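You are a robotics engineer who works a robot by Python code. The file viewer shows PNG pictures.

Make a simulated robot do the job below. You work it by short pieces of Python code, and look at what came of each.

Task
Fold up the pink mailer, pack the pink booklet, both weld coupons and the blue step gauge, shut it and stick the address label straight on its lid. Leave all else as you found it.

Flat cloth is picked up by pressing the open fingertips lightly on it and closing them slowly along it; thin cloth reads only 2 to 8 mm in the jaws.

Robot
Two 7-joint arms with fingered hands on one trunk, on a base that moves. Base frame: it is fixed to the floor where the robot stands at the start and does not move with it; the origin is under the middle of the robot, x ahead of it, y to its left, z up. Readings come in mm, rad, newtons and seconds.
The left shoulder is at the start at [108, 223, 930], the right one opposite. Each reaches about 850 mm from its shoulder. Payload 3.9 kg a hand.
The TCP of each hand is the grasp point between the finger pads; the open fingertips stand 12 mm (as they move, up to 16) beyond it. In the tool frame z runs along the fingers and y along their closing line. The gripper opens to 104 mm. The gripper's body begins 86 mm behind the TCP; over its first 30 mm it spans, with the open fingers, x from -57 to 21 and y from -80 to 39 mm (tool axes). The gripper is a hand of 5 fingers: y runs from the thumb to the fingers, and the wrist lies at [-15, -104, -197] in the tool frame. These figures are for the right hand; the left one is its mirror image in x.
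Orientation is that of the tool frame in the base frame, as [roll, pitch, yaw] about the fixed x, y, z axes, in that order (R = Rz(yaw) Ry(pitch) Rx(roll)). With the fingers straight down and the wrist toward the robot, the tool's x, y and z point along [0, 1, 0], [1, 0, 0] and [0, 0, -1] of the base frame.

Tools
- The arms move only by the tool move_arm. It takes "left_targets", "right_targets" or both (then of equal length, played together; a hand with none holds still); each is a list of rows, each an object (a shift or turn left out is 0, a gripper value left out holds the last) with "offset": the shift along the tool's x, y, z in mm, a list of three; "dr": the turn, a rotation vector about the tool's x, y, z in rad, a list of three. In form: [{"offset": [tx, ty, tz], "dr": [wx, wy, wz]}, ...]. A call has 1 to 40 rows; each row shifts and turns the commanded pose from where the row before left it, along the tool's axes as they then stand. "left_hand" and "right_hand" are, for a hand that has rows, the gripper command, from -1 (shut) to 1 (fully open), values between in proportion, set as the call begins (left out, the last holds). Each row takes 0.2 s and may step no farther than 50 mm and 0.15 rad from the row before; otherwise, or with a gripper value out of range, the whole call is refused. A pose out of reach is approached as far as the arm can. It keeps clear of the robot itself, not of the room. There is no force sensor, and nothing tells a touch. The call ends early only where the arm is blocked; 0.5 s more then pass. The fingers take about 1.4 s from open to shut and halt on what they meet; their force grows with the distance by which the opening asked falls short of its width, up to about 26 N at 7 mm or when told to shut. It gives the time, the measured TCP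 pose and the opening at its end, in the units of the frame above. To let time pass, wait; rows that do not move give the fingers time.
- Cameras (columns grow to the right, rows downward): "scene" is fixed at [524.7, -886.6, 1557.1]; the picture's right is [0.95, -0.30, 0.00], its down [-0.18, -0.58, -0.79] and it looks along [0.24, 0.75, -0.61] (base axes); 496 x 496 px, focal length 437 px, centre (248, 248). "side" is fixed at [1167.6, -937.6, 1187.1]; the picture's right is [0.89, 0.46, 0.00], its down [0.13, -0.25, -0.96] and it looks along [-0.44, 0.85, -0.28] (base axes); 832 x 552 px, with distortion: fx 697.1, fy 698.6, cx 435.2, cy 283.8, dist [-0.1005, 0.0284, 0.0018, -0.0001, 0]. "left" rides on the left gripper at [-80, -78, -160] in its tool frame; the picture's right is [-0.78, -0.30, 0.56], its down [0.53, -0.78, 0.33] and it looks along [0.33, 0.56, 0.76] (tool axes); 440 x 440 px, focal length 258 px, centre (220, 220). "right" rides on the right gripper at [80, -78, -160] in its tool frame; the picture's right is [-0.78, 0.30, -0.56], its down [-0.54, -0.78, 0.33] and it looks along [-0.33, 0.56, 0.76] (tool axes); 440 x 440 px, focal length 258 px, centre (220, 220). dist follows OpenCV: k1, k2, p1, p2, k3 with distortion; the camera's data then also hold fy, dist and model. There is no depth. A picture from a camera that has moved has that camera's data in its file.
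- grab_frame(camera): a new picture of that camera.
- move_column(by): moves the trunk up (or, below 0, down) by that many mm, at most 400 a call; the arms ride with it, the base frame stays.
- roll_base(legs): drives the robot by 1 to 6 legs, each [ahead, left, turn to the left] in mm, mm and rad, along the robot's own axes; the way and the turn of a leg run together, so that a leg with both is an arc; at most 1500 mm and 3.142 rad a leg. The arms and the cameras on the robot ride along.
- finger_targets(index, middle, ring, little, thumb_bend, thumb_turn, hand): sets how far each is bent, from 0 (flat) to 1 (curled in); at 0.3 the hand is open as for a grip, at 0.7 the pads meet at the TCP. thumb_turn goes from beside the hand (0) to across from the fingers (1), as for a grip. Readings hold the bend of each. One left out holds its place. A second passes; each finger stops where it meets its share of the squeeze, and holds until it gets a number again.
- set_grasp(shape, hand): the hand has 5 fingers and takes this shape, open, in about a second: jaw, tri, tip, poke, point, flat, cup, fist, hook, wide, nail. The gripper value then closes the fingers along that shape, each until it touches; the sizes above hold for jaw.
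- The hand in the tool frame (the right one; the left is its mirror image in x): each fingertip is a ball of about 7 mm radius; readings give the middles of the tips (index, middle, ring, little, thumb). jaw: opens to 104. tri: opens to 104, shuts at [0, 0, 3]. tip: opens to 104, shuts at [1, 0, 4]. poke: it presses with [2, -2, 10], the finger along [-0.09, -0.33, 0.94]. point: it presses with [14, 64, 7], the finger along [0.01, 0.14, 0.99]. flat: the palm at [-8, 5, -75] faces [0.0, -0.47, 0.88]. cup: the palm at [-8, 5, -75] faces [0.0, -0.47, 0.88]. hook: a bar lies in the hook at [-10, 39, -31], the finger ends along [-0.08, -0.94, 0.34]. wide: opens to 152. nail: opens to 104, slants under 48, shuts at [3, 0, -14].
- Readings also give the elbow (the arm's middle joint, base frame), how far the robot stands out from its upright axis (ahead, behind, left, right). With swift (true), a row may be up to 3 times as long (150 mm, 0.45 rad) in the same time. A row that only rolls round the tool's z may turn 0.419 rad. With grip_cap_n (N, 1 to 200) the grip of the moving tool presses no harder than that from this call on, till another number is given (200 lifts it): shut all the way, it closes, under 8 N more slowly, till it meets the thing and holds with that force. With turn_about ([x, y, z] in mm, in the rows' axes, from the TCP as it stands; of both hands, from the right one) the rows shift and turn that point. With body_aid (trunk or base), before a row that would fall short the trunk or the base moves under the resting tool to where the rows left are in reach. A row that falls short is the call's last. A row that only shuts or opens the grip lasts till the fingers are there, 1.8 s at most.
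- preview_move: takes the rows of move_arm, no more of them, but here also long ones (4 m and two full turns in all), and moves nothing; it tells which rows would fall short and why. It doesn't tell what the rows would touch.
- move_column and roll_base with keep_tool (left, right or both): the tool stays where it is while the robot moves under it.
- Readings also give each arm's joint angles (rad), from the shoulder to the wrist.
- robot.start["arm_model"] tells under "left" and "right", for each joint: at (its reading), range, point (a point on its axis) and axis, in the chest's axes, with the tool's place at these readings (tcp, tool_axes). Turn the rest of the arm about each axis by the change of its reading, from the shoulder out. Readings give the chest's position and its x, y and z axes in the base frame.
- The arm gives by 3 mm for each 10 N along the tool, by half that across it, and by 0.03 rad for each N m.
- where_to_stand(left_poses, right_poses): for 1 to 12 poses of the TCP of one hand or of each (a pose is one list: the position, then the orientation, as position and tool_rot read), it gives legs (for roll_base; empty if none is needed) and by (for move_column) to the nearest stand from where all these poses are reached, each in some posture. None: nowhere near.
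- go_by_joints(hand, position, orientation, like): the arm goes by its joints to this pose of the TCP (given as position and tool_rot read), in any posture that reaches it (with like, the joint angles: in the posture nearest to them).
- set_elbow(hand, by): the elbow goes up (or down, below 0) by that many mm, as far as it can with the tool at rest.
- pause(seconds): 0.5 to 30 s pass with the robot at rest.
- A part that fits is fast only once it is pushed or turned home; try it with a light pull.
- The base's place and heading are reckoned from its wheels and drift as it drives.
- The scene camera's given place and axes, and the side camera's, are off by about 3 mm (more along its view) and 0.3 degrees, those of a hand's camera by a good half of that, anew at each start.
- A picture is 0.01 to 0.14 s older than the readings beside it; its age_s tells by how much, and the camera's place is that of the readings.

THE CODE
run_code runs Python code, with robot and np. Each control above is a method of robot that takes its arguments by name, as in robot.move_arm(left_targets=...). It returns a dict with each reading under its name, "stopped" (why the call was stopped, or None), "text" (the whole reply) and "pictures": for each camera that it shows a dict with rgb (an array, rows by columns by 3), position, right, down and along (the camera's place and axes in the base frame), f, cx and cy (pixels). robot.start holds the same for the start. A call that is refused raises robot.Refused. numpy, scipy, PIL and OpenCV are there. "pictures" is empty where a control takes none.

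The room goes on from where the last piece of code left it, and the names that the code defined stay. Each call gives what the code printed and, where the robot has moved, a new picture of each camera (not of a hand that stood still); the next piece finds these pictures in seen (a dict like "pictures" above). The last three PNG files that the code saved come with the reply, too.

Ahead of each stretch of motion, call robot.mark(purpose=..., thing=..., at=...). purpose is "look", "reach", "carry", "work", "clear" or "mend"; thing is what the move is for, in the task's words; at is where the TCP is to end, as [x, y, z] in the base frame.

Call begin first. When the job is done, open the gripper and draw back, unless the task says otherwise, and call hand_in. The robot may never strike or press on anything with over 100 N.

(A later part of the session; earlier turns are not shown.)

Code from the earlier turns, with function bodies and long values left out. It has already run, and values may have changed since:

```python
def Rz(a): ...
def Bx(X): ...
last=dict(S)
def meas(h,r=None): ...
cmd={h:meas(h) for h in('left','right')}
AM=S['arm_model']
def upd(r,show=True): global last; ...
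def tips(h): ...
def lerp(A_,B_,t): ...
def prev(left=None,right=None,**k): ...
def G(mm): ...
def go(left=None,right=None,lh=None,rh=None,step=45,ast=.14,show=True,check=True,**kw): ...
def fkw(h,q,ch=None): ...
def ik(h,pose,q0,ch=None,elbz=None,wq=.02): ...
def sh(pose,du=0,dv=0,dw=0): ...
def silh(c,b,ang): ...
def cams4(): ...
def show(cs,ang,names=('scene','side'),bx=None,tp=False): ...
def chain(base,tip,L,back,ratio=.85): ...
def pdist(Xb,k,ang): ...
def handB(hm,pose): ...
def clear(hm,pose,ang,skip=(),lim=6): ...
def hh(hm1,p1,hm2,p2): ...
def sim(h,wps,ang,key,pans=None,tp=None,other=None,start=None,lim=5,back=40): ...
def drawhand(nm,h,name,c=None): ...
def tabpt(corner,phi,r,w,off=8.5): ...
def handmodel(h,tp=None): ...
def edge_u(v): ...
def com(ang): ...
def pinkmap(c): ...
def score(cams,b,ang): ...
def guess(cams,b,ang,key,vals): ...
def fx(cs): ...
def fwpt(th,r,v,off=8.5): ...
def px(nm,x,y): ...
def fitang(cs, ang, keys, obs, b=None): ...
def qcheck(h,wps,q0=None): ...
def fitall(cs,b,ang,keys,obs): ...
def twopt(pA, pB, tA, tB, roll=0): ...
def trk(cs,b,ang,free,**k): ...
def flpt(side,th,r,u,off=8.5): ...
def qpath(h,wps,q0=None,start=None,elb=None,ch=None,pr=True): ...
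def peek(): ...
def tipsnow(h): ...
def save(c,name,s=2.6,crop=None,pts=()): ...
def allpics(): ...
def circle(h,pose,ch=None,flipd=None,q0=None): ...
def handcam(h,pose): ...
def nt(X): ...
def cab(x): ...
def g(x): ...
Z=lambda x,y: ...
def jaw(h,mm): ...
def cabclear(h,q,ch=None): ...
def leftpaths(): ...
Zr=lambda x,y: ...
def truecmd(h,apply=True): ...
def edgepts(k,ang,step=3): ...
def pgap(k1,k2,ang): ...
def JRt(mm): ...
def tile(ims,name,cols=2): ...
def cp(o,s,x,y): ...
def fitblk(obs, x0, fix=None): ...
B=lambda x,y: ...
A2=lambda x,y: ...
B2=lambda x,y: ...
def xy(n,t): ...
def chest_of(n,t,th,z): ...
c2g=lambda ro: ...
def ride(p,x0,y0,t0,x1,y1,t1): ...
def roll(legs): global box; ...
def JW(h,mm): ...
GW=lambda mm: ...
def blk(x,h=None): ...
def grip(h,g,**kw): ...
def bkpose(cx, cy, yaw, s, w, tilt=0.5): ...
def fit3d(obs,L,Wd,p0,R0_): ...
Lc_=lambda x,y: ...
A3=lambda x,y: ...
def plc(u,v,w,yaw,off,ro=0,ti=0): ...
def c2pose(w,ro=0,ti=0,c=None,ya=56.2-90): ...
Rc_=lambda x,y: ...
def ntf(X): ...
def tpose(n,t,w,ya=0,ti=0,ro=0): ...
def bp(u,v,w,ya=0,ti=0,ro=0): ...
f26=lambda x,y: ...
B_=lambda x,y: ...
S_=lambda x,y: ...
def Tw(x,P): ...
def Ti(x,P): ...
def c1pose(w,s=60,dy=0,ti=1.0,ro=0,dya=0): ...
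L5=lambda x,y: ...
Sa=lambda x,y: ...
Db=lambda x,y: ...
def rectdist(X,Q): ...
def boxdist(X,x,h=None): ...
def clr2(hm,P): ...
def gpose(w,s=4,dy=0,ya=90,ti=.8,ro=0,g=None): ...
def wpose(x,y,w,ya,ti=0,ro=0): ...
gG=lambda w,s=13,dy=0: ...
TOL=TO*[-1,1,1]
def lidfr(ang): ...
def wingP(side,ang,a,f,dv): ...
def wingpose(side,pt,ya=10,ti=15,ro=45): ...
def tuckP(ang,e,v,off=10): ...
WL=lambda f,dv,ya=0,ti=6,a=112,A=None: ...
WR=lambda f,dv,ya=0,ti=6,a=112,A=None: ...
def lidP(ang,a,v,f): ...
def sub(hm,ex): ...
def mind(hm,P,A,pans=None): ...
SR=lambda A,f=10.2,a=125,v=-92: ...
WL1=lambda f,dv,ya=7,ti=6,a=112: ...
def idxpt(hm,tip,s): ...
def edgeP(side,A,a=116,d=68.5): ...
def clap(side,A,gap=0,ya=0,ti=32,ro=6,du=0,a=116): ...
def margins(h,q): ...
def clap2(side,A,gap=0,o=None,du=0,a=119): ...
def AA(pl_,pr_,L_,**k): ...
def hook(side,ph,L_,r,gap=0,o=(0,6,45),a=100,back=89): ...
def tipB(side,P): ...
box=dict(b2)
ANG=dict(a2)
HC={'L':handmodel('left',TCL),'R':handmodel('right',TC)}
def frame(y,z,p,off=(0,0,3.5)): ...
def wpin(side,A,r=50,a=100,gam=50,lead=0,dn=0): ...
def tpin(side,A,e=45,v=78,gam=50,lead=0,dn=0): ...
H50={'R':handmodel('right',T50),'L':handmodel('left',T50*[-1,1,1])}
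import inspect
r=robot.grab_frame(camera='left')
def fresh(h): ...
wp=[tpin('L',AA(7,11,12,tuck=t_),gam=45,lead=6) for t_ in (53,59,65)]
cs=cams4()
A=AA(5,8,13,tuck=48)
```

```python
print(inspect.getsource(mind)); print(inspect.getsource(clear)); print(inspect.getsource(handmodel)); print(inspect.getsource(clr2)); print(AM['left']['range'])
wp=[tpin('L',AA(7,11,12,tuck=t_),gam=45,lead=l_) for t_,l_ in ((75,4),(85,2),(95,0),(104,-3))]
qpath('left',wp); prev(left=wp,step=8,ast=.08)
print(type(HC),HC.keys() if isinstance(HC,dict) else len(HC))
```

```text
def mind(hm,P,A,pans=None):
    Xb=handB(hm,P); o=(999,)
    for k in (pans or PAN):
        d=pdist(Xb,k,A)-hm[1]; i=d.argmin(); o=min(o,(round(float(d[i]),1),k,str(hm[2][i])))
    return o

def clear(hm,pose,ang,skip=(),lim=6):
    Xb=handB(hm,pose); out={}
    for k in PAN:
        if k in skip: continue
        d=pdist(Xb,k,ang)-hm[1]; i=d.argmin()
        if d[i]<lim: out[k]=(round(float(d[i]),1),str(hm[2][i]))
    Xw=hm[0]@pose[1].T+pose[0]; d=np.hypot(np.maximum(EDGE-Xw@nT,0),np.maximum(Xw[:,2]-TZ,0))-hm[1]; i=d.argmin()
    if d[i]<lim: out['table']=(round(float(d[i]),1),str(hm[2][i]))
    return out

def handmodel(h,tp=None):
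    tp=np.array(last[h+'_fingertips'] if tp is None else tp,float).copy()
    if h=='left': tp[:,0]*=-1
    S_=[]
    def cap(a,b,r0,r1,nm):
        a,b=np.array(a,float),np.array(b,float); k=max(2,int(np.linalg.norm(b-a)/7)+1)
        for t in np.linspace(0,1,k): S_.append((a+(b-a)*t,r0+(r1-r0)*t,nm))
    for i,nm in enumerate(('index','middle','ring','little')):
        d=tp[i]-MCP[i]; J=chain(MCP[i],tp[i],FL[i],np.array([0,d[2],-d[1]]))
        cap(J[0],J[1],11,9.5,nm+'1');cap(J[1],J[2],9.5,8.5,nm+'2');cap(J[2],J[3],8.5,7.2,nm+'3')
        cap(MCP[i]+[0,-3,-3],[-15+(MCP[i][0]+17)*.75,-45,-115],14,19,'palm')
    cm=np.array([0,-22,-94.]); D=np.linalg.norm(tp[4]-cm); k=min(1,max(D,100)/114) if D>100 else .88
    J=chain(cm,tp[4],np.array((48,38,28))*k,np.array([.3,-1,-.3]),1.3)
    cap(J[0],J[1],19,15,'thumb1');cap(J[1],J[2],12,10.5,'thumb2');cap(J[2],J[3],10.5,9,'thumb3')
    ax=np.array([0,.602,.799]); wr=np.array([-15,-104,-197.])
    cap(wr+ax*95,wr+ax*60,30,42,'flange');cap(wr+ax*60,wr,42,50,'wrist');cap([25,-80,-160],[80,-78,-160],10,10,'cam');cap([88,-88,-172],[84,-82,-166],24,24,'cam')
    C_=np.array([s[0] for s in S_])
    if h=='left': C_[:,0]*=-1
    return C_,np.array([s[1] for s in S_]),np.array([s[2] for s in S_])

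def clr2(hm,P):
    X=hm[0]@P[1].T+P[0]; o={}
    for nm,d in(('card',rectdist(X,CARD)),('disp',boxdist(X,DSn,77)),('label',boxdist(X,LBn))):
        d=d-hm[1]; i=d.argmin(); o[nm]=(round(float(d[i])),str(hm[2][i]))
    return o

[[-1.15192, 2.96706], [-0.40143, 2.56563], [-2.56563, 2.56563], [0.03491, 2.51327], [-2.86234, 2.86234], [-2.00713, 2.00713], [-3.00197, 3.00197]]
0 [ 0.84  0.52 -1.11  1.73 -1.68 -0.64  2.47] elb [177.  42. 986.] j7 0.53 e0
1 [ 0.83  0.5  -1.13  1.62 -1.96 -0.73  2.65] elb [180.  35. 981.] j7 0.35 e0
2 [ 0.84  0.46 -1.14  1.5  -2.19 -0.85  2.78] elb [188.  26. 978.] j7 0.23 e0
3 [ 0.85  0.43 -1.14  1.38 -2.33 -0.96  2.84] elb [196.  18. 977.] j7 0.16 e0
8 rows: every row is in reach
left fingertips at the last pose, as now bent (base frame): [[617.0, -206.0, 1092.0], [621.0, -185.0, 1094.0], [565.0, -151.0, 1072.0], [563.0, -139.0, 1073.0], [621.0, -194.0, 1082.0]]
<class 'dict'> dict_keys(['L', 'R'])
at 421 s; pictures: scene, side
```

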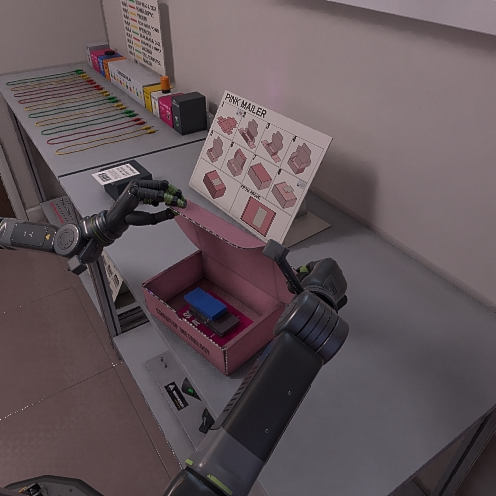

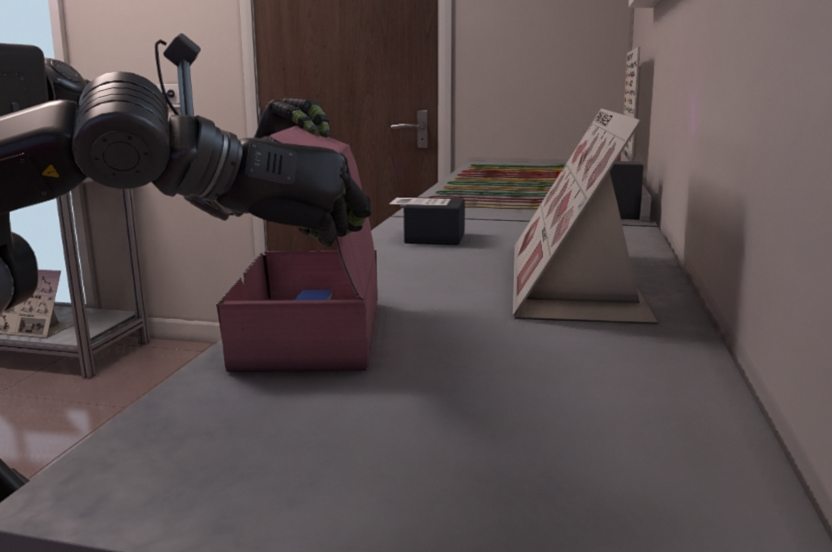

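```python
hm=handmodel('left')
for (t_,l_) in ((75,4),(85,0),(95,-4),(104,-8),(104,-3),(108,-12)):
    P=tpin('L',AA(7,11,12,tuck=t_),gam=45,lead=l_); A=AA(5,8,13,tuck=t_-8)
    q,e,el=ik('left',P,np.array(last['left_joint angles'])); pts=fkw('left',q)[2]
    print(t_,l_,clear(hm,P,A,skip=('tuck',),lim=30),'wrist',Bx(P[0]+P[1]@np.array([15,-104,-197])).round(),'cam',Bx(P[0]+P[1]@np.array([-80,-78,-160])).round(),'elb',Bx(el).round(),ntf(el)[:2] if True else '')
```

```text
75 4 {'lid': (27.3, 'middle3')} wrist [-126.  230.  127.] cam [-167.  137.  153.] elb [-260.  502.  106.] [181.4  -8. ]
85 0 {'lid': (26.8, 'middle3')} wrist [-115.  230.  106.] cam [-158.  137.  127.] elb [-261.  496.  102.] [181.9 -13.9]
95 -4 {'lid': (26.5, 'middle3')} wrist [-100.  230.   86.] cam [-146.  137.  103.] elb [-260.  488.   99.] [184.5 -21.8]
104 -8 {'lid': (25.8, 'middle3'), 'table': (27.8, 'wrist')} wrist [-86. 230.  71.] cam [-133.  137.   84.] elb [-258.  479.   97.] [188.5 -30.2]
104 -3 {'front': (24.3, 'cam'), 'lid': (26.2, 'middle3'), 'ftL': (24.3, 'cam'), 'outL': (26.3, 'cam'), 'table': (16.2, 'wrist')} wrist [-74. 230.  63.] cam [-121.  137.   72.] elb [-255.  471.   97.] [193.1 -37.1]
108 -12 {'lid': (25.0, 'middle3'), 'table': (24.7, 'wrist')} wrist [-85. 230.  68.] cam [-131.  137.   81.] elb [-258.  478.   96.] [188.7 -31.4]
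at 421 s; pictures: none, as the robot has not moved
```

```python
wp=[tpin('L',AA(7,11,12,tuck=t_),gam=45,lead=l_) for t_,l_ in ((75,4),(85,1),(95,-3),(103,-7))]
robot.mark(purpose='work',thing='pink mailer',at=[float(x) for x in wp[-1][0]])
go(left=wp+[wp[-1]],step=6,ast=.06)
cs=cams4()
A=AA(5,8,13,tuck=95)
show(cs,A,('scene','side','left'),tp=True)
print(Bx(tips('left')).round(1),last['left_bend'])
```

```text
t 423.9 stopped: None
left box [  7.7  78.6 210.5] err(box) [ 1.4 -1.9  1.8] rot 0.6 w 0.2 q [ 0.94  0.48 -1.3   1.47 -2.07 -0.96  2.71] elb [ 202.   40. 1001.]
right box [  54.8 -156.8  176.4] err(box) [ 0.8  0.8 -1.1] rot 0.3 w 0.3 q [ 1.14  0.85 -0.86  1.31  1.7  -0.78  0.42] elb [ 464. -736. 1090.]
[[  3.   70.7 211.6]
 [ 16.   83.3 218.4]
 [-16.9 143.2 197.9]
 [-13.1 154.2 197.4]
 [ 12.6  78.5 205. ]] [0.71, 0.7, 1.0, 1.0, 0.7, 1.0]
at 424 s; pictures: scene, left, side, a.png, b.png, c.png
```

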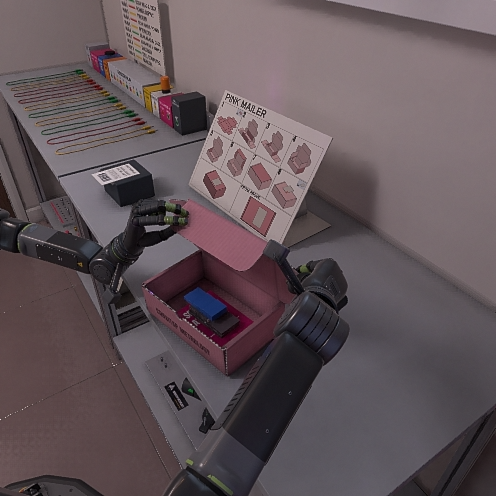

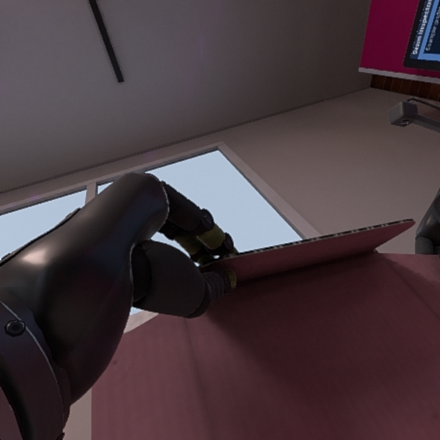

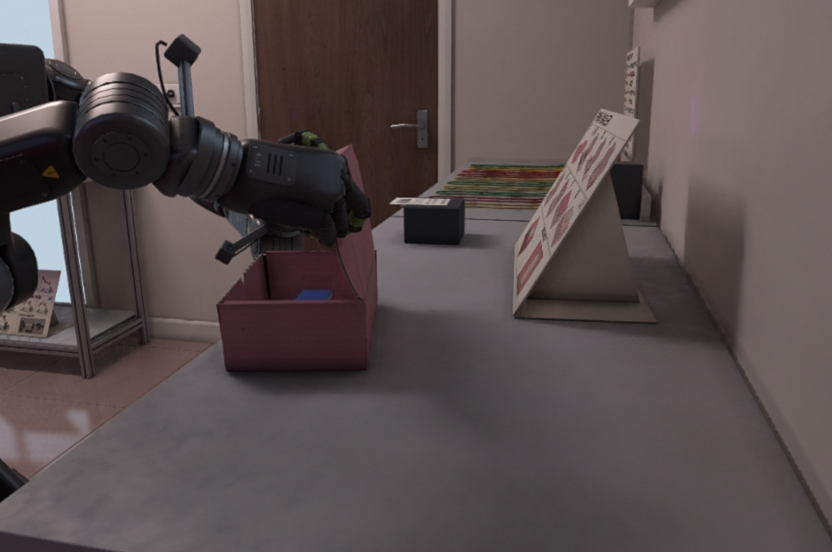

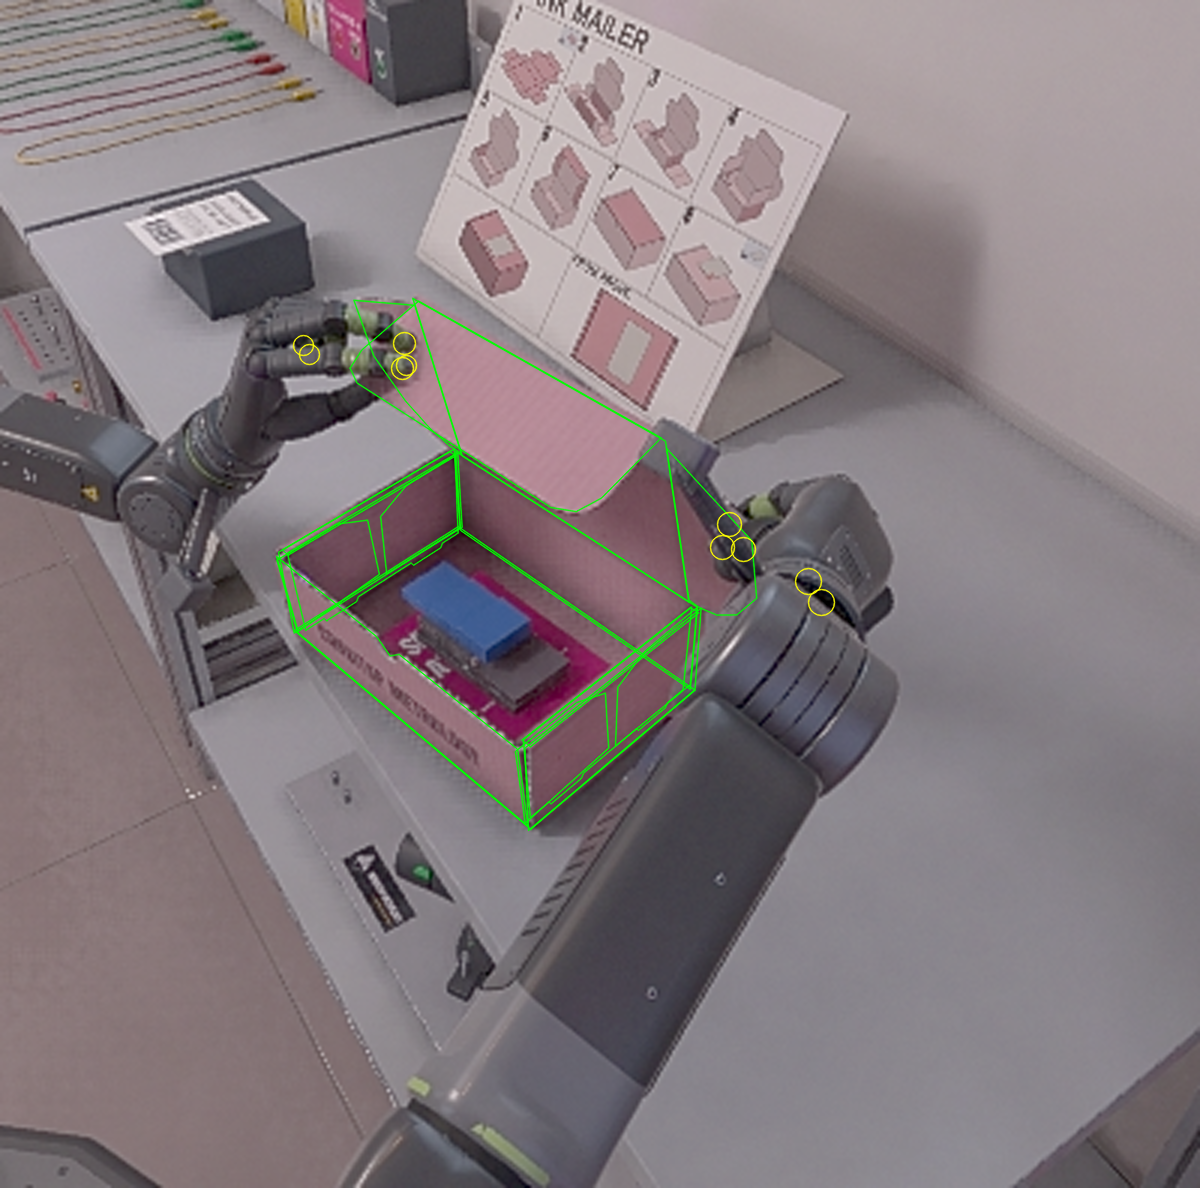

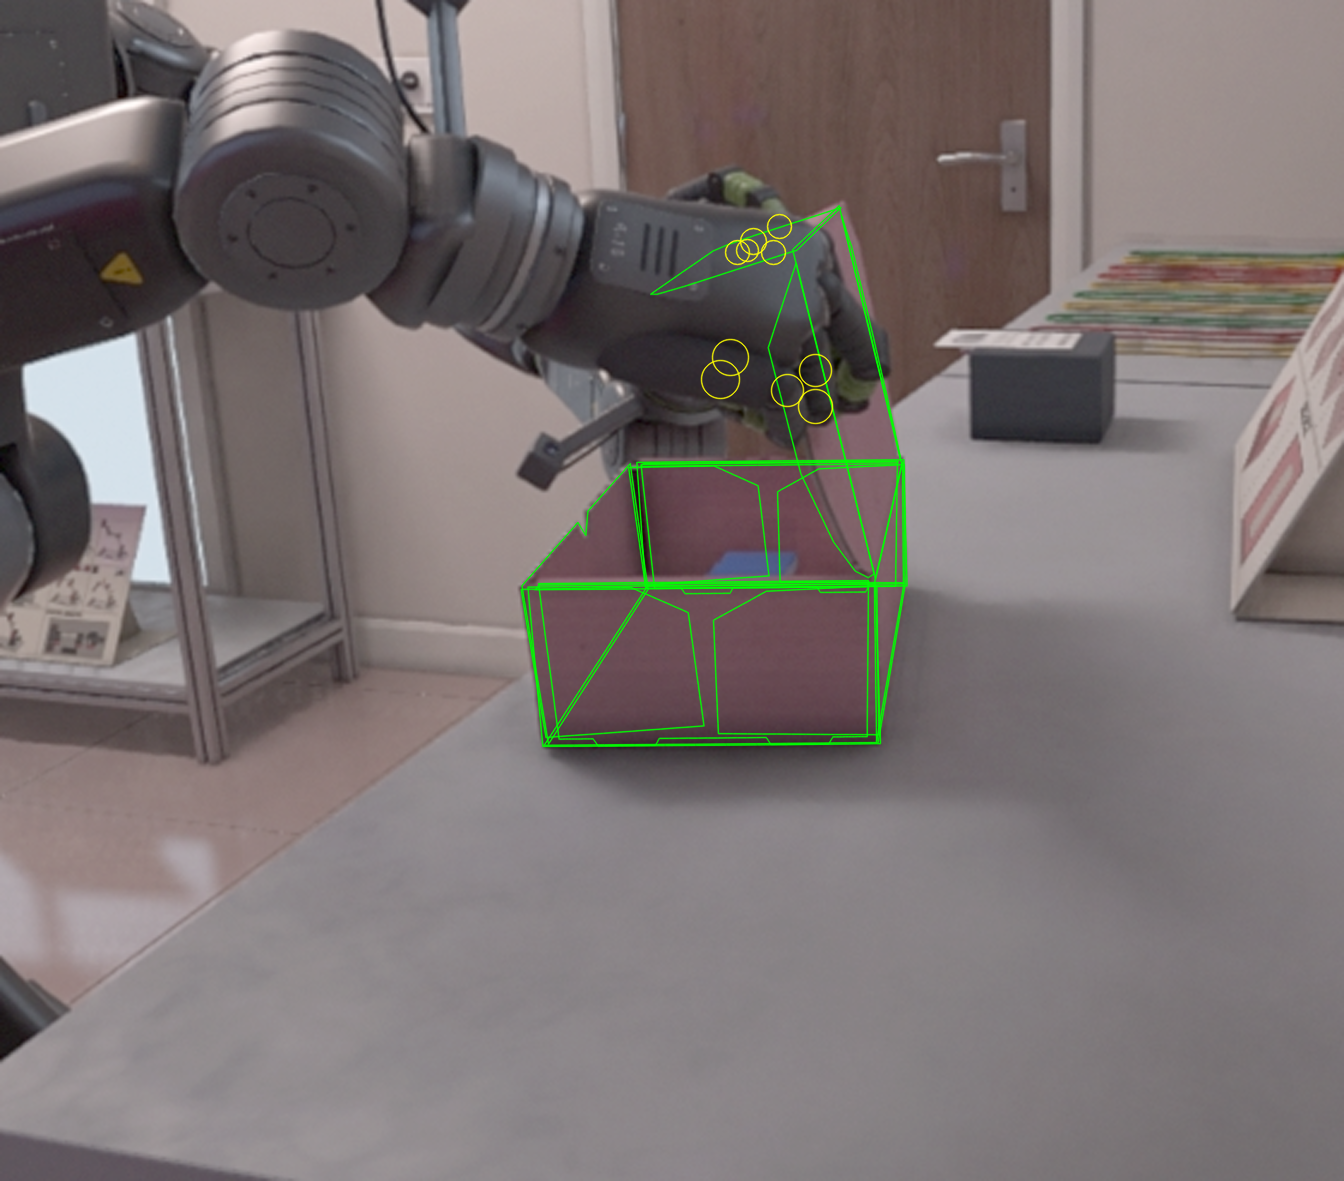

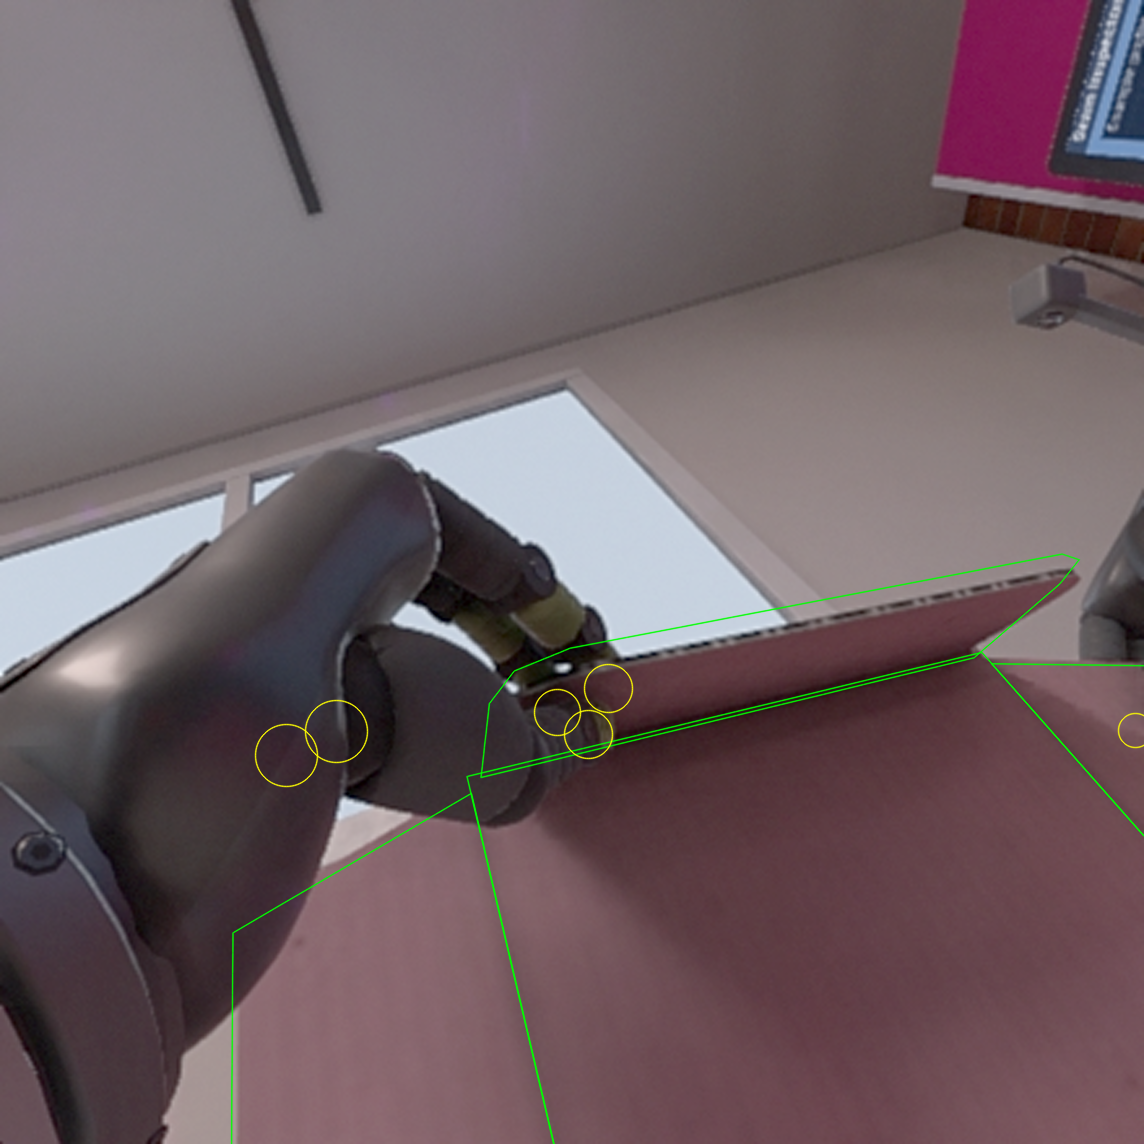

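```python
print(type(H50), TOL, HC['L'][0].shape)
TC=np.array(last['left_fingertips']); 
def hmo(side,mm):
    f=mm/104; TCl=np.array([[-6,7,4],[11,7,4],*TOL[2:4],[0,-8,3]],float); tp=TCl+(np.array(TOL)-TCl)*f; tp[[0,1,4],2]+=4*f*(1-f)*4
    if side=='R': tp[:,0]*=-1
    return handmodel('left' if side=='L' else 'right',tp)
print(TC)
A=AA(5,8,12.3,tuck=66); hm=hmo('L',64)
P0=cmd['left']; P1=(P0[0]+P0[1]@np.array([0,8,-30])+Rz(box['a'])@np.array([0,32,0]),P0[1])
PW=wpin('L',A,r=50,a=100,gam=55); PWp=(PW[0]+PW[1]@np.array([0,0,-45]),PW[1])
Pm=sh(lerp(P1,PWp,.5),-8,22,0)
wp=[P1,Pm,PWp,PW]
cur=P0
for w in wp:
    for s_ in (.25,.5,.75,1):
        P=lerp(cur,w,s_); print(Bx(P[0]).round(),clear(hm,P,A,lim=15),clr2(hm,P)['card'],clr2(hm,P)['label'])
    cur=w
q,_=qpath('left',wp); prev(left=wp)
qpath('left',[wpin('L',AA(p_,p_,10),r=50,a=100,gam=55,lead=l_) for p_,l_ in((25,0),(45,0),(65,-4),(75,-10))],q0=q,start=PW);
```

```text
<class 'dict'> [[ -8.2  58.    3.7]
 [ 10.4  58.    4.3]
 [ 25.   -7.2 -56.5]
 [ 36.   -8.3 -62.4]
 [ -0.5 -58.5   2.6]] (141, 3)
[[ -8.5   2.5   2.6]
 [ 10.6   5.    4. ]
 [ 26.7  -4.8 -64.8]
 [ 37.   -6.4 -70.1]
 [  2.   -6.7   2.2]]
[  1.  94. 209.] {'tuck': (-4.2, 'index3')} (297, 'thumb3') (290, 'wrist')
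[ -5. 107. 209.] {'tuck': (-4.3, 'index3')} (303, 'thumb3') (281, 'wrist')
[-11. 120. 210.] {'tuck': (4.3, 'index3')} (310, 'thumb3') (273, 'wrist')
[-16. 134. 210.] {} (317, 'thumb3') (266, 'wrist')
[-11. 147. 209.] {} (318, 'thumb3') (269, 'wrist')
[ -5. 161. 208.] {} (321, 'thumb3') (271, 'wrist')
[  1. 175. 207.] {} (325, 'thumb3') (271, 'wrist')
[  7. 189. 206.] {} (321, 'middle3') (271, 'wrist')
[ 17. 191. 205.] {} (305, 'middle3') (272, 'wrist')
[ 27. 194. 204.] {} (290, 'middle3') (271, 'wrist')
[ 36. 197. 203.] {} (276, 'middle3') (268, 'wrist')
[ 46. 199. 202.] {} (261, 'middle2') (264, 'wrist')
[ 48. 190. 196.] {} (255, 'middle2') (266, 'wrist')
[ 50. 181. 189.] {} (249, 'middle2') (267, 'wrist')
[ 52. 172. 183.] {} (243, 'middle2') (269, 'wrist')
[ 54. 163. 177.] {} (237, 'middle2') (271, 'wrist')
0 [ 0.9   0.66 -1.3   1.63 -2.05 -0.99  2.72] elb [ 157.   74. 1008.] j7 0.28 e0
1 [ 0.95  0.92 -1.22  2.02 -0.95 -0.63  2.48] elb [  99.  122. 1056.] j4 0.50 e0
2 [ 1.16  0.9  -1.06  1.87  0.8  -0.64  1.6 ] elb [ 126.  128. 1096.] j4 0.65 e0
3 [ 1.14  0.79 -1.1   1.81  0.66 -0.64  1.68] elb [ 155.  112. 1080.] j4 0.71 e0
15 rows: every row is in reach
left fingertips at the last pose, as now bent (base frame): [[623.0, -104.0, 1062.0], [621.0, -93.0, 1047.0], [571.0, -48.0, 1071.0], [566.0, -40.0, 1064.0], [612.0, -104.0, 1053.0]]
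0 [ 1.12  0.7  -1.14  1.98  0.22 -1.08  2.21] elb [ 176.   96. 1066.] j4 0.53 e0
1 [ 1.12  0.49 -1.21  2.   -0.02 -1.58  2.45] elb [ 225.   51. 1047.] j6 0.43 e0
2 [ 1.13  0.28 -1.25  1.88 -0.14 -1.91  2.58] elb [ 270.   -4. 1040.] j6 0.09 e0
3 [ 1.14  0.21 -1.26  1.83 -0.17 -1.99  2.61] elb [ 282.  -22. 1041.] j6 0.02 e0
at 424 s; pictures: scene, side
```

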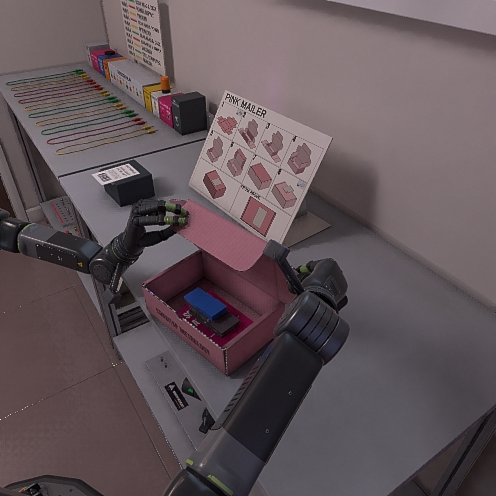

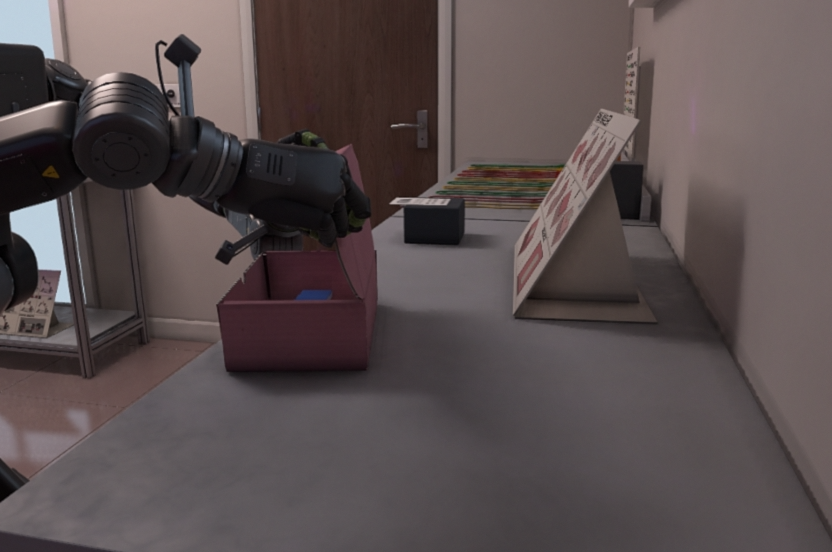

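```python
P0=cmd['left']; Pa=(P0[0]+P0[1]@np.array([0,7,0]),P0[1]); Pb=(P0[0]+P0[1]@np.array([0,16,-2]),P0[1])
P1=(P0[0]+P0[1]@np.array([0,20,-30])+Rz(box['a'])@np.array([0,32,0]),P0[1])
Pm=sh(lerp(P1,PWp,.5),-8,22,0)
robot.mark(purpose='clear',thing='pink mailer',at=[float(x) for x in P1[0]])
go(left=[Pa,Pb,P1],lh=G(66),step=[3.5,5,20],show=False)
robot.mark(purpose='reach',thing='pink mailer',at=[float(x) for x in PW[0]])
go(left=[Pm,PWp],step=30)
cs=cams4()
A=AA(5,8,13,tuck=66)
b2,a2=trk(cs,box,A,('tuck','lid','wingL'))
show(cs,a2,('scene','side','left'),tp=True,bx=b2)
```

```text
t 429.3 stopped: None
left box [ 46.5 200.6 202. ] err(box) [0.3 1.2 0.2] rot 0.7 w 65.1 q [ 1.54  0.97 -1.57  1.88  0.63 -0.48  2.  ] elb [ 125.  142. 1172.]
right box [  55.3 -155.4  176.9] err(box) [ 1.4  2.2 -0.6] rot 0.4 w 0.6 q [ 1.14  0.85 -0.86  1.31  1.69 -0.78  0.42] elb [ 466. -740. 1089.]
track n 319 med 0.36 pose [ 648.7 -268.4   29.3] tilt  {'tuck': (68.7, 1.6), 'lid': (9.2, 0.2), 'wingL': (7.0, 1.1)}
at 429 s; pictures: scene, left, side, a.png, b.png, c.png
```

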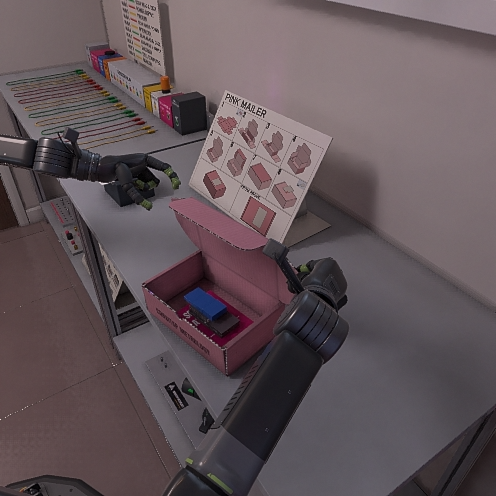

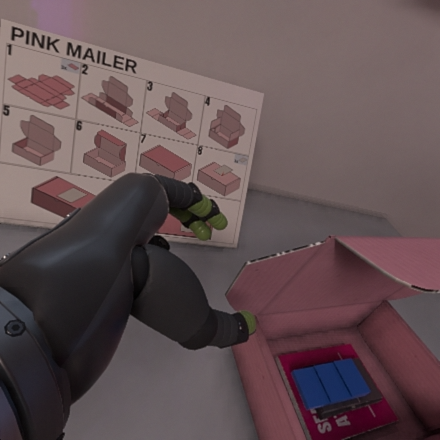

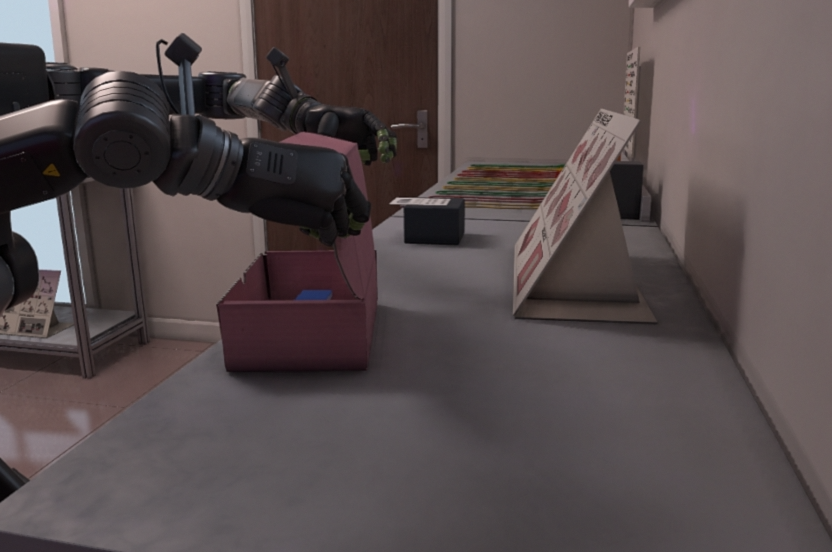

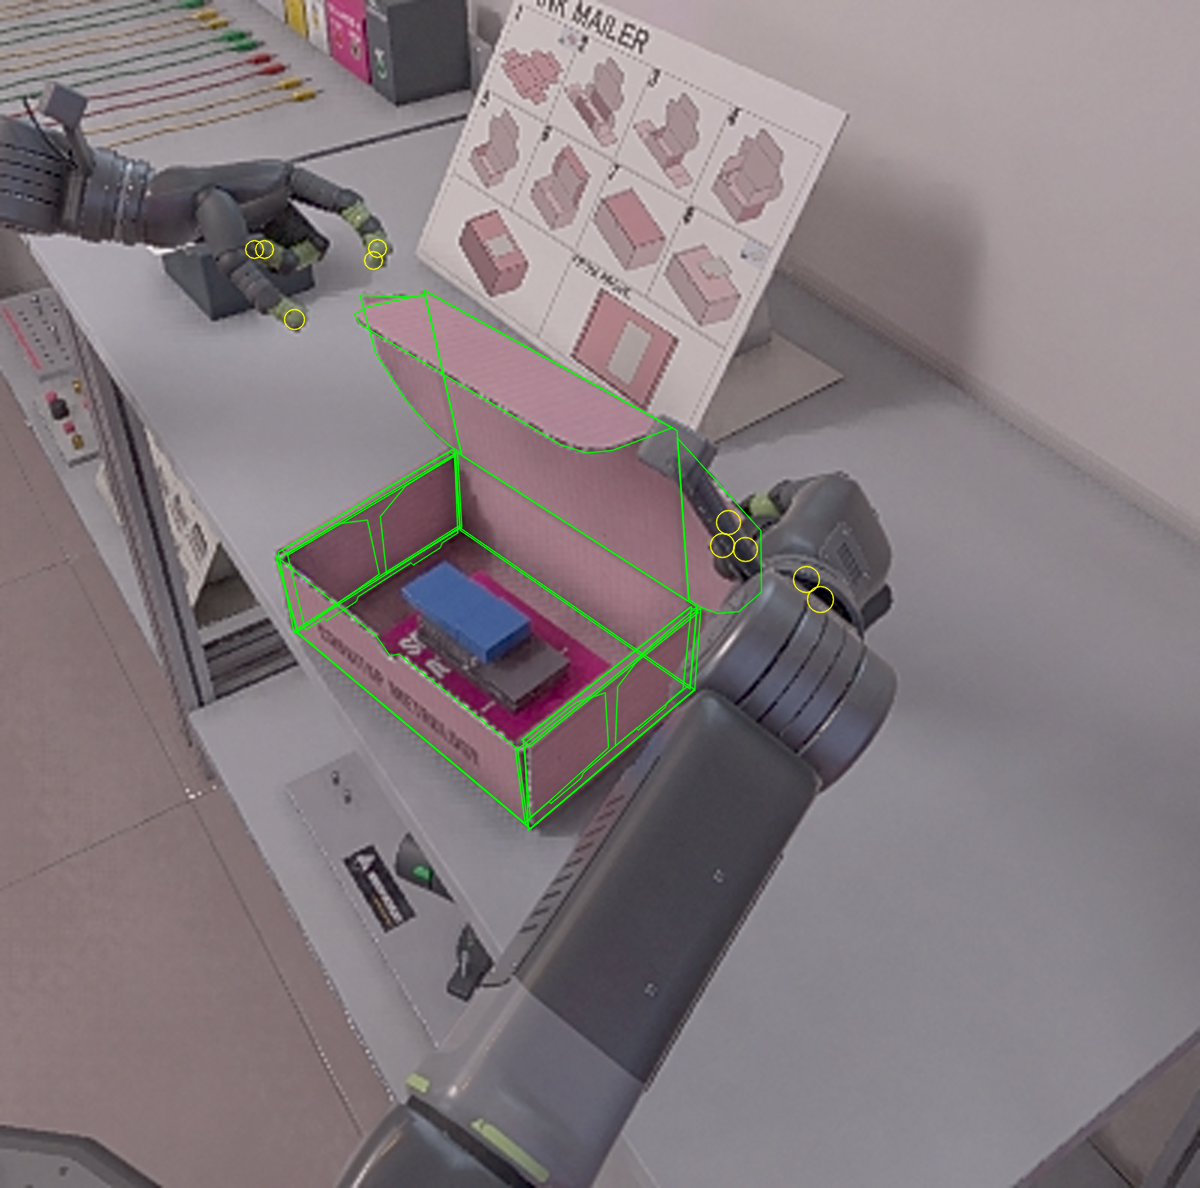

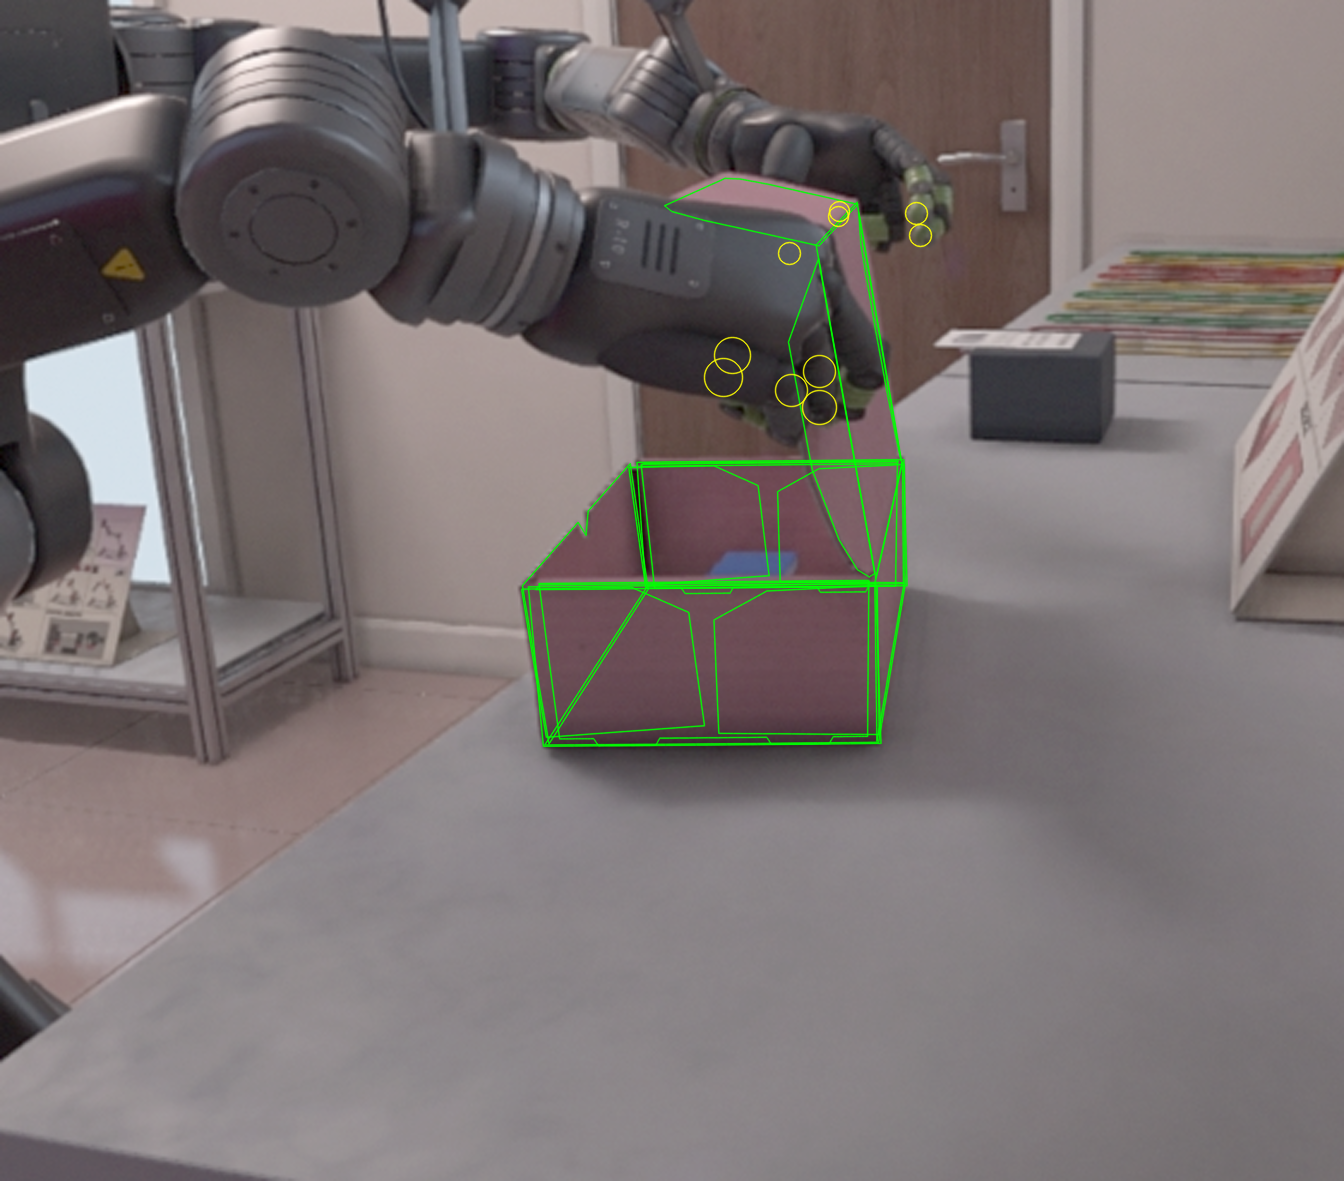

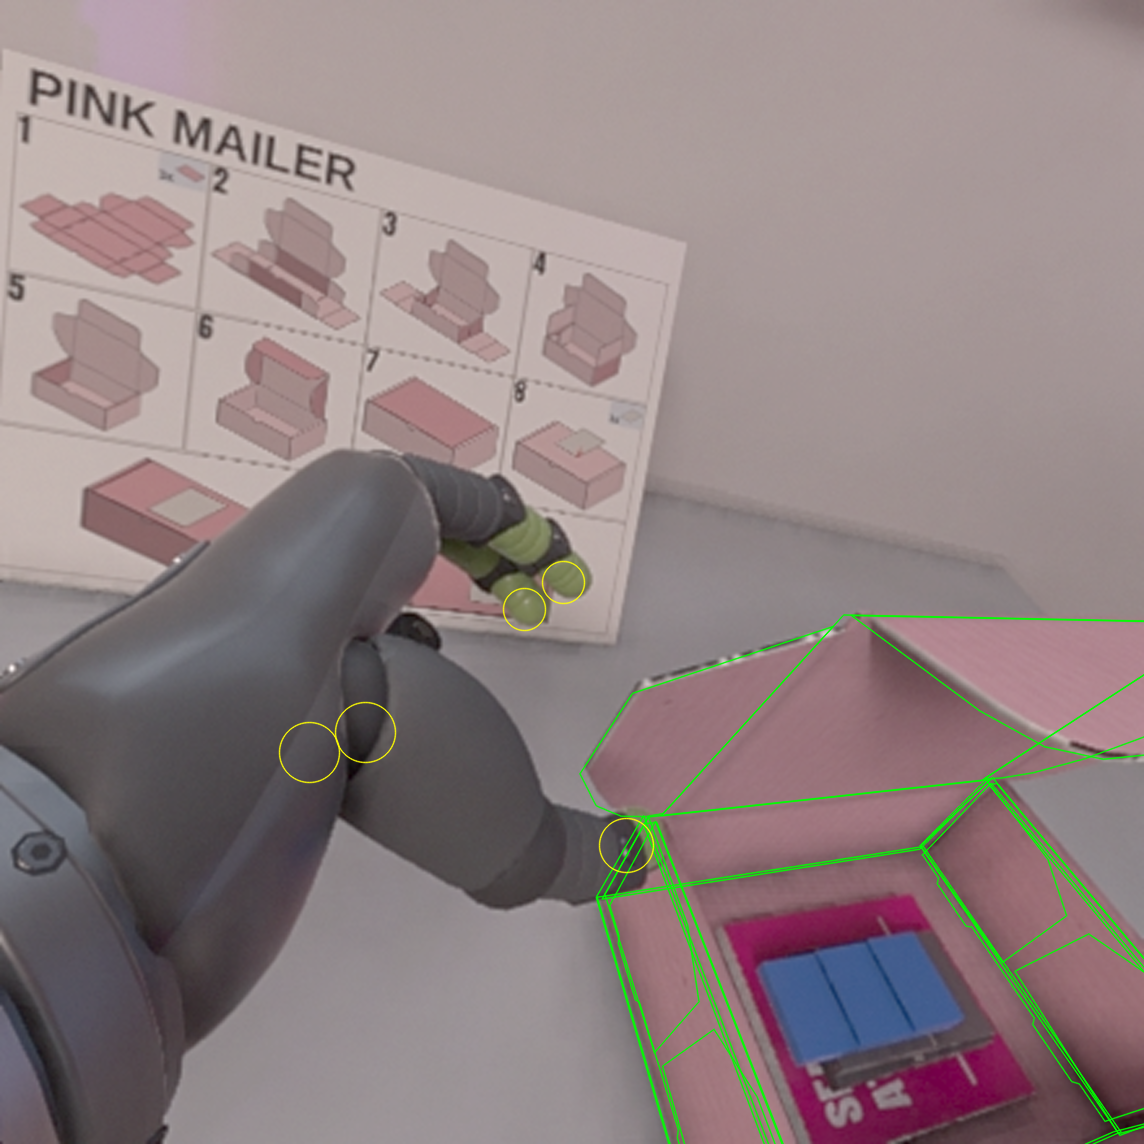

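```python
box={**box,'o':b2['o'],'a':b2['a']}; ANG.update({k:float(a2[k]) for k in('tuck','lid','wingL')})
def AA(pl_,pr_,L_,**k): return {**ANG,'wingL':pl_,'wingR':pr_,'lid':L_,'back':89,**k}
PW=wpin('L',AA(7,11,9.5),r=50,a=100,gam=55)
seq=((20,8),(30,6),(45,2),(60,-3),(70,-9),(80,-18))
WL=[wpin('L',AA(p_,p_,9.5),r=50,a=100,gam=55,lead=l_) for p_,l_ in seq]
WR=[sh(wpin('R',AA(p_,p_,9.5),r=50,a=100,gam=48,lead=l_),0,3.5,0) for p_,l_ in seq]
qpath('left',[PW]+WL); qpath('right',WR)
for (p_,l_),a_,b_ in zip(seq,WL,WR):
    A=AA(p_,p_,9.5); XL=HC['L'][0]@a_[1].T+a_[0]; XR=HC['R'][0]@b_[1].T+b_[0]
    D=np.linalg.norm(XL[:,None]-XR[None],axis=2)-HC['L'][1][:,None]-HC['R'][1][None]
    print(p_,Bx(a_[0]).round(),Bx(b_[0]).round(),'hh',D.min().round(),clear(HC['L'],a_,A,skip=('wingL',),lim=25),clear(HC['R'],b_,A,skip=('wingR',),lim=25))
prev(left=[PW]+WL,right=[cmd['right']]+WR);
```

```text
0 [ 1.52  0.84 -1.59  1.8   0.56 -0.53  2.11] elb [ 162.  124. 1160.] j4 0.72 e0
1 [ 1.49  0.74 -1.6   1.97  0.23 -1.07  2.58] elb [ 190.  109. 1152.] j7 0.42 e0
2 [ 1.48  0.66 -1.61  2.    0.19 -1.3   2.68] elb [ 211.   95. 1148.] j7 0.32 e0
3 [ 1.47  0.53 -1.61  1.99  0.18 -1.59  2.8 ] elb [ 245.   66. 1142.] j7 0.20 e0
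4 [ 1.47  0.38 -1.61  1.92  0.2  -1.82  2.9 ] elb [ 277.   32. 1138.] j7 0.10 e0
5 [ 1.47  0.31 -1.61  1.87  0.22 -1.9   2.94] elb [ 291.   14. 1137.] j7 0.06 e0
6 [ 1.46  0.28 -1.61  1.85  0.22 -1.93  2.96] elb [ 298.    4. 1136.] j7 0.05 e0
0 [ 1.06  0.93 -0.87  1.59  1.11 -0.67  1.18] elb [ 446. -763. 1085.] j4 0.92 e0
1 [ 1.03  0.95 -0.89  1.72  0.81 -0.73  1.55] elb [ 441. -769. 1082.] j4 0.79 e0
2 [ 1.01  0.93 -0.91  1.86  0.5  -0.93  1.92] elb [ 441. -765. 1075.] j4 0.65 e0
3 [ 1.01  0.87 -0.93  1.95  0.32 -1.17  2.14] elb [ 449. -747. 1066.] j4 0.57 e0
4 [ 1.01  0.83 -0.94  1.97  0.26 -1.29  2.21] elb [ 453. -735. 1060.] j4 0.54 e0
5 [ 1.02  0.8  -0.95  1.99  0.24 -1.33  2.23] elb [ 456. -728. 1058.] j4 0.53 e0
20 [ 46. 160. 176.] [  46. -156.  176.] hh 285.0 {} {}
30 [ 37. 156. 175.] [  37. -152.  175.] hh 275.0 {} {}
45 [ 27. 147. 173.] [  27. -144.  174.] hh 224.0 {} {}
60 [ 19. 137. 172.] [  19. -133.  172.] hh 162.0 {} {}
70 [ 15. 128. 172.] [  15. -125.  172.] hh 130.0 {} {}
80 [ 13. 120. 171.] [  13. -116.  172.] hh 107.0 {} {}
12 rows: every row is in reach
left fingertips at the last pose, as now bent (base frame): [[608.0, -117.0, 1060.0], [600.0, -117.0, 1044.0], [542.0, -167.0, 1053.0], [531.0, -168.0, 1047.0], [606.0, -198.0, 1046.0]]
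right fingertips at the last pose, as now bent (base frame): [[724.0, -359.0, 1056.0], [719.0, -370.0, 1041.0], [675.0, -419.0, 1068.0], [669.0, -428.0, 1060.0], [711.0, -359.0, 1049.0]]
at 429 s; pictures: scene, side
```

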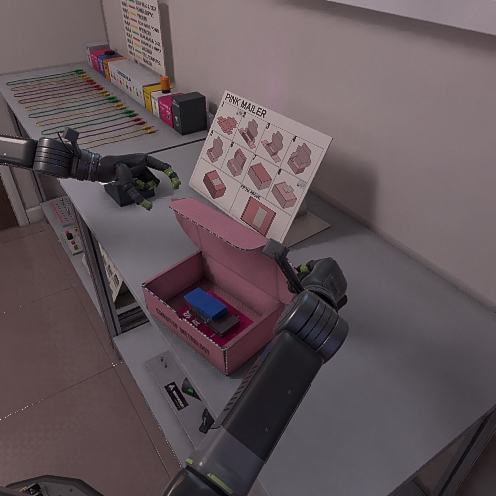

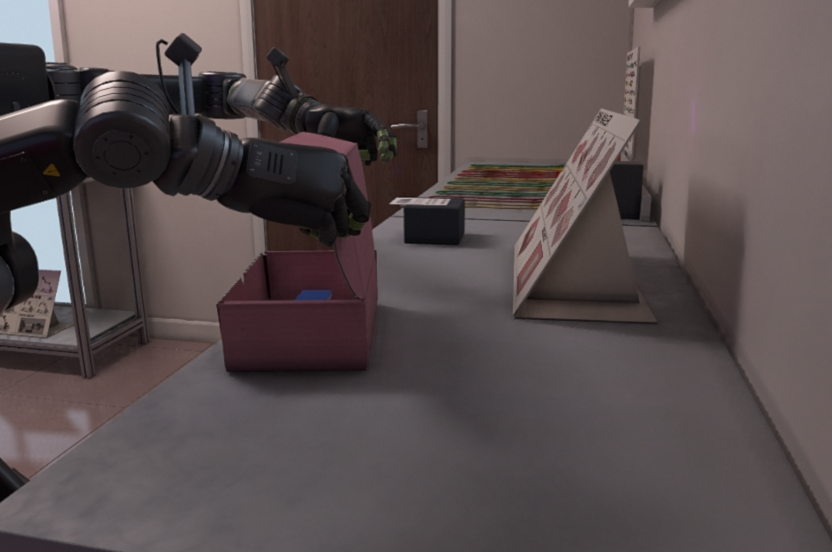

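```python
robot.mark(purpose='reach',thing='pink mailer',at=[float(x) for x in PW[0]])
go(left=[PW],lh=G(40),step=15,show=False)
robot.move_arm(left_targets=[{'offset':[0,0,0]}],left_hand=-1.)
upd(robot.move_arm(left_targets=[{'offset':[0,0,0]}]))
robot.mark(purpose='work',thing='pink mailer',at=[float(x) for x in WL[2][0]])
go(left=WL[:3],right=WR[:3],step=6,ast=.07)
cs=cams4()
b2,a2=trk(cs,box,AA(40,40,11),('tuck','lid','wingL','wingR'))
show(cs,a2,('scene','right','left'),tp=True,bx=b2)
```

```text
t 434.0 stopped: None
left box [ 60. 162. 178.] err(box) [ 2.6 -0.5  0.1] rot 0.7 w 0.2 q [ 1.47  0.84 -1.52  1.82  0.55 -0.57  2.07] elb [ 163.  122. 1150.]
right box [  55.2 -156.2  177.1] err(box) [ 1.5  1.7 -0.4] rot 0.5 w 0.2 q [ 1.14  0.85 -0.86  1.32  1.69 -0.78  0.43] elb [ 466. -740. 1089.]
t 436.8 stopped: None
left box [ 30.1 148.5 173.8] err(box) [3.4 1.2 0.5] rot 1.3 w 0.2 q [ 1.29  0.51 -1.4   1.99  0.07 -1.65  2.63] elb [ 239.   59. 1091.]
right box [  28.4 -146.8  174.1] err(box) [ 1.5 -3.2  0.4] rot 0.4 w 0.2 q [ 1.    0.94 -0.88  1.87  0.51 -0.95  1.92] elb [ 442. -766. 1075.]
track n 245 med 0.34 pose [ 648.6 -270.5   28.7] tilt  {'tuck': (67.6, 1.6), 'lid': (9.2, 0.2), 'wingL': (42.7, 1.4), 'wingR': (46.1, 1.9)}
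at 437 s; pictures: scene, right, left, side, a.png, b.png, c.png
```

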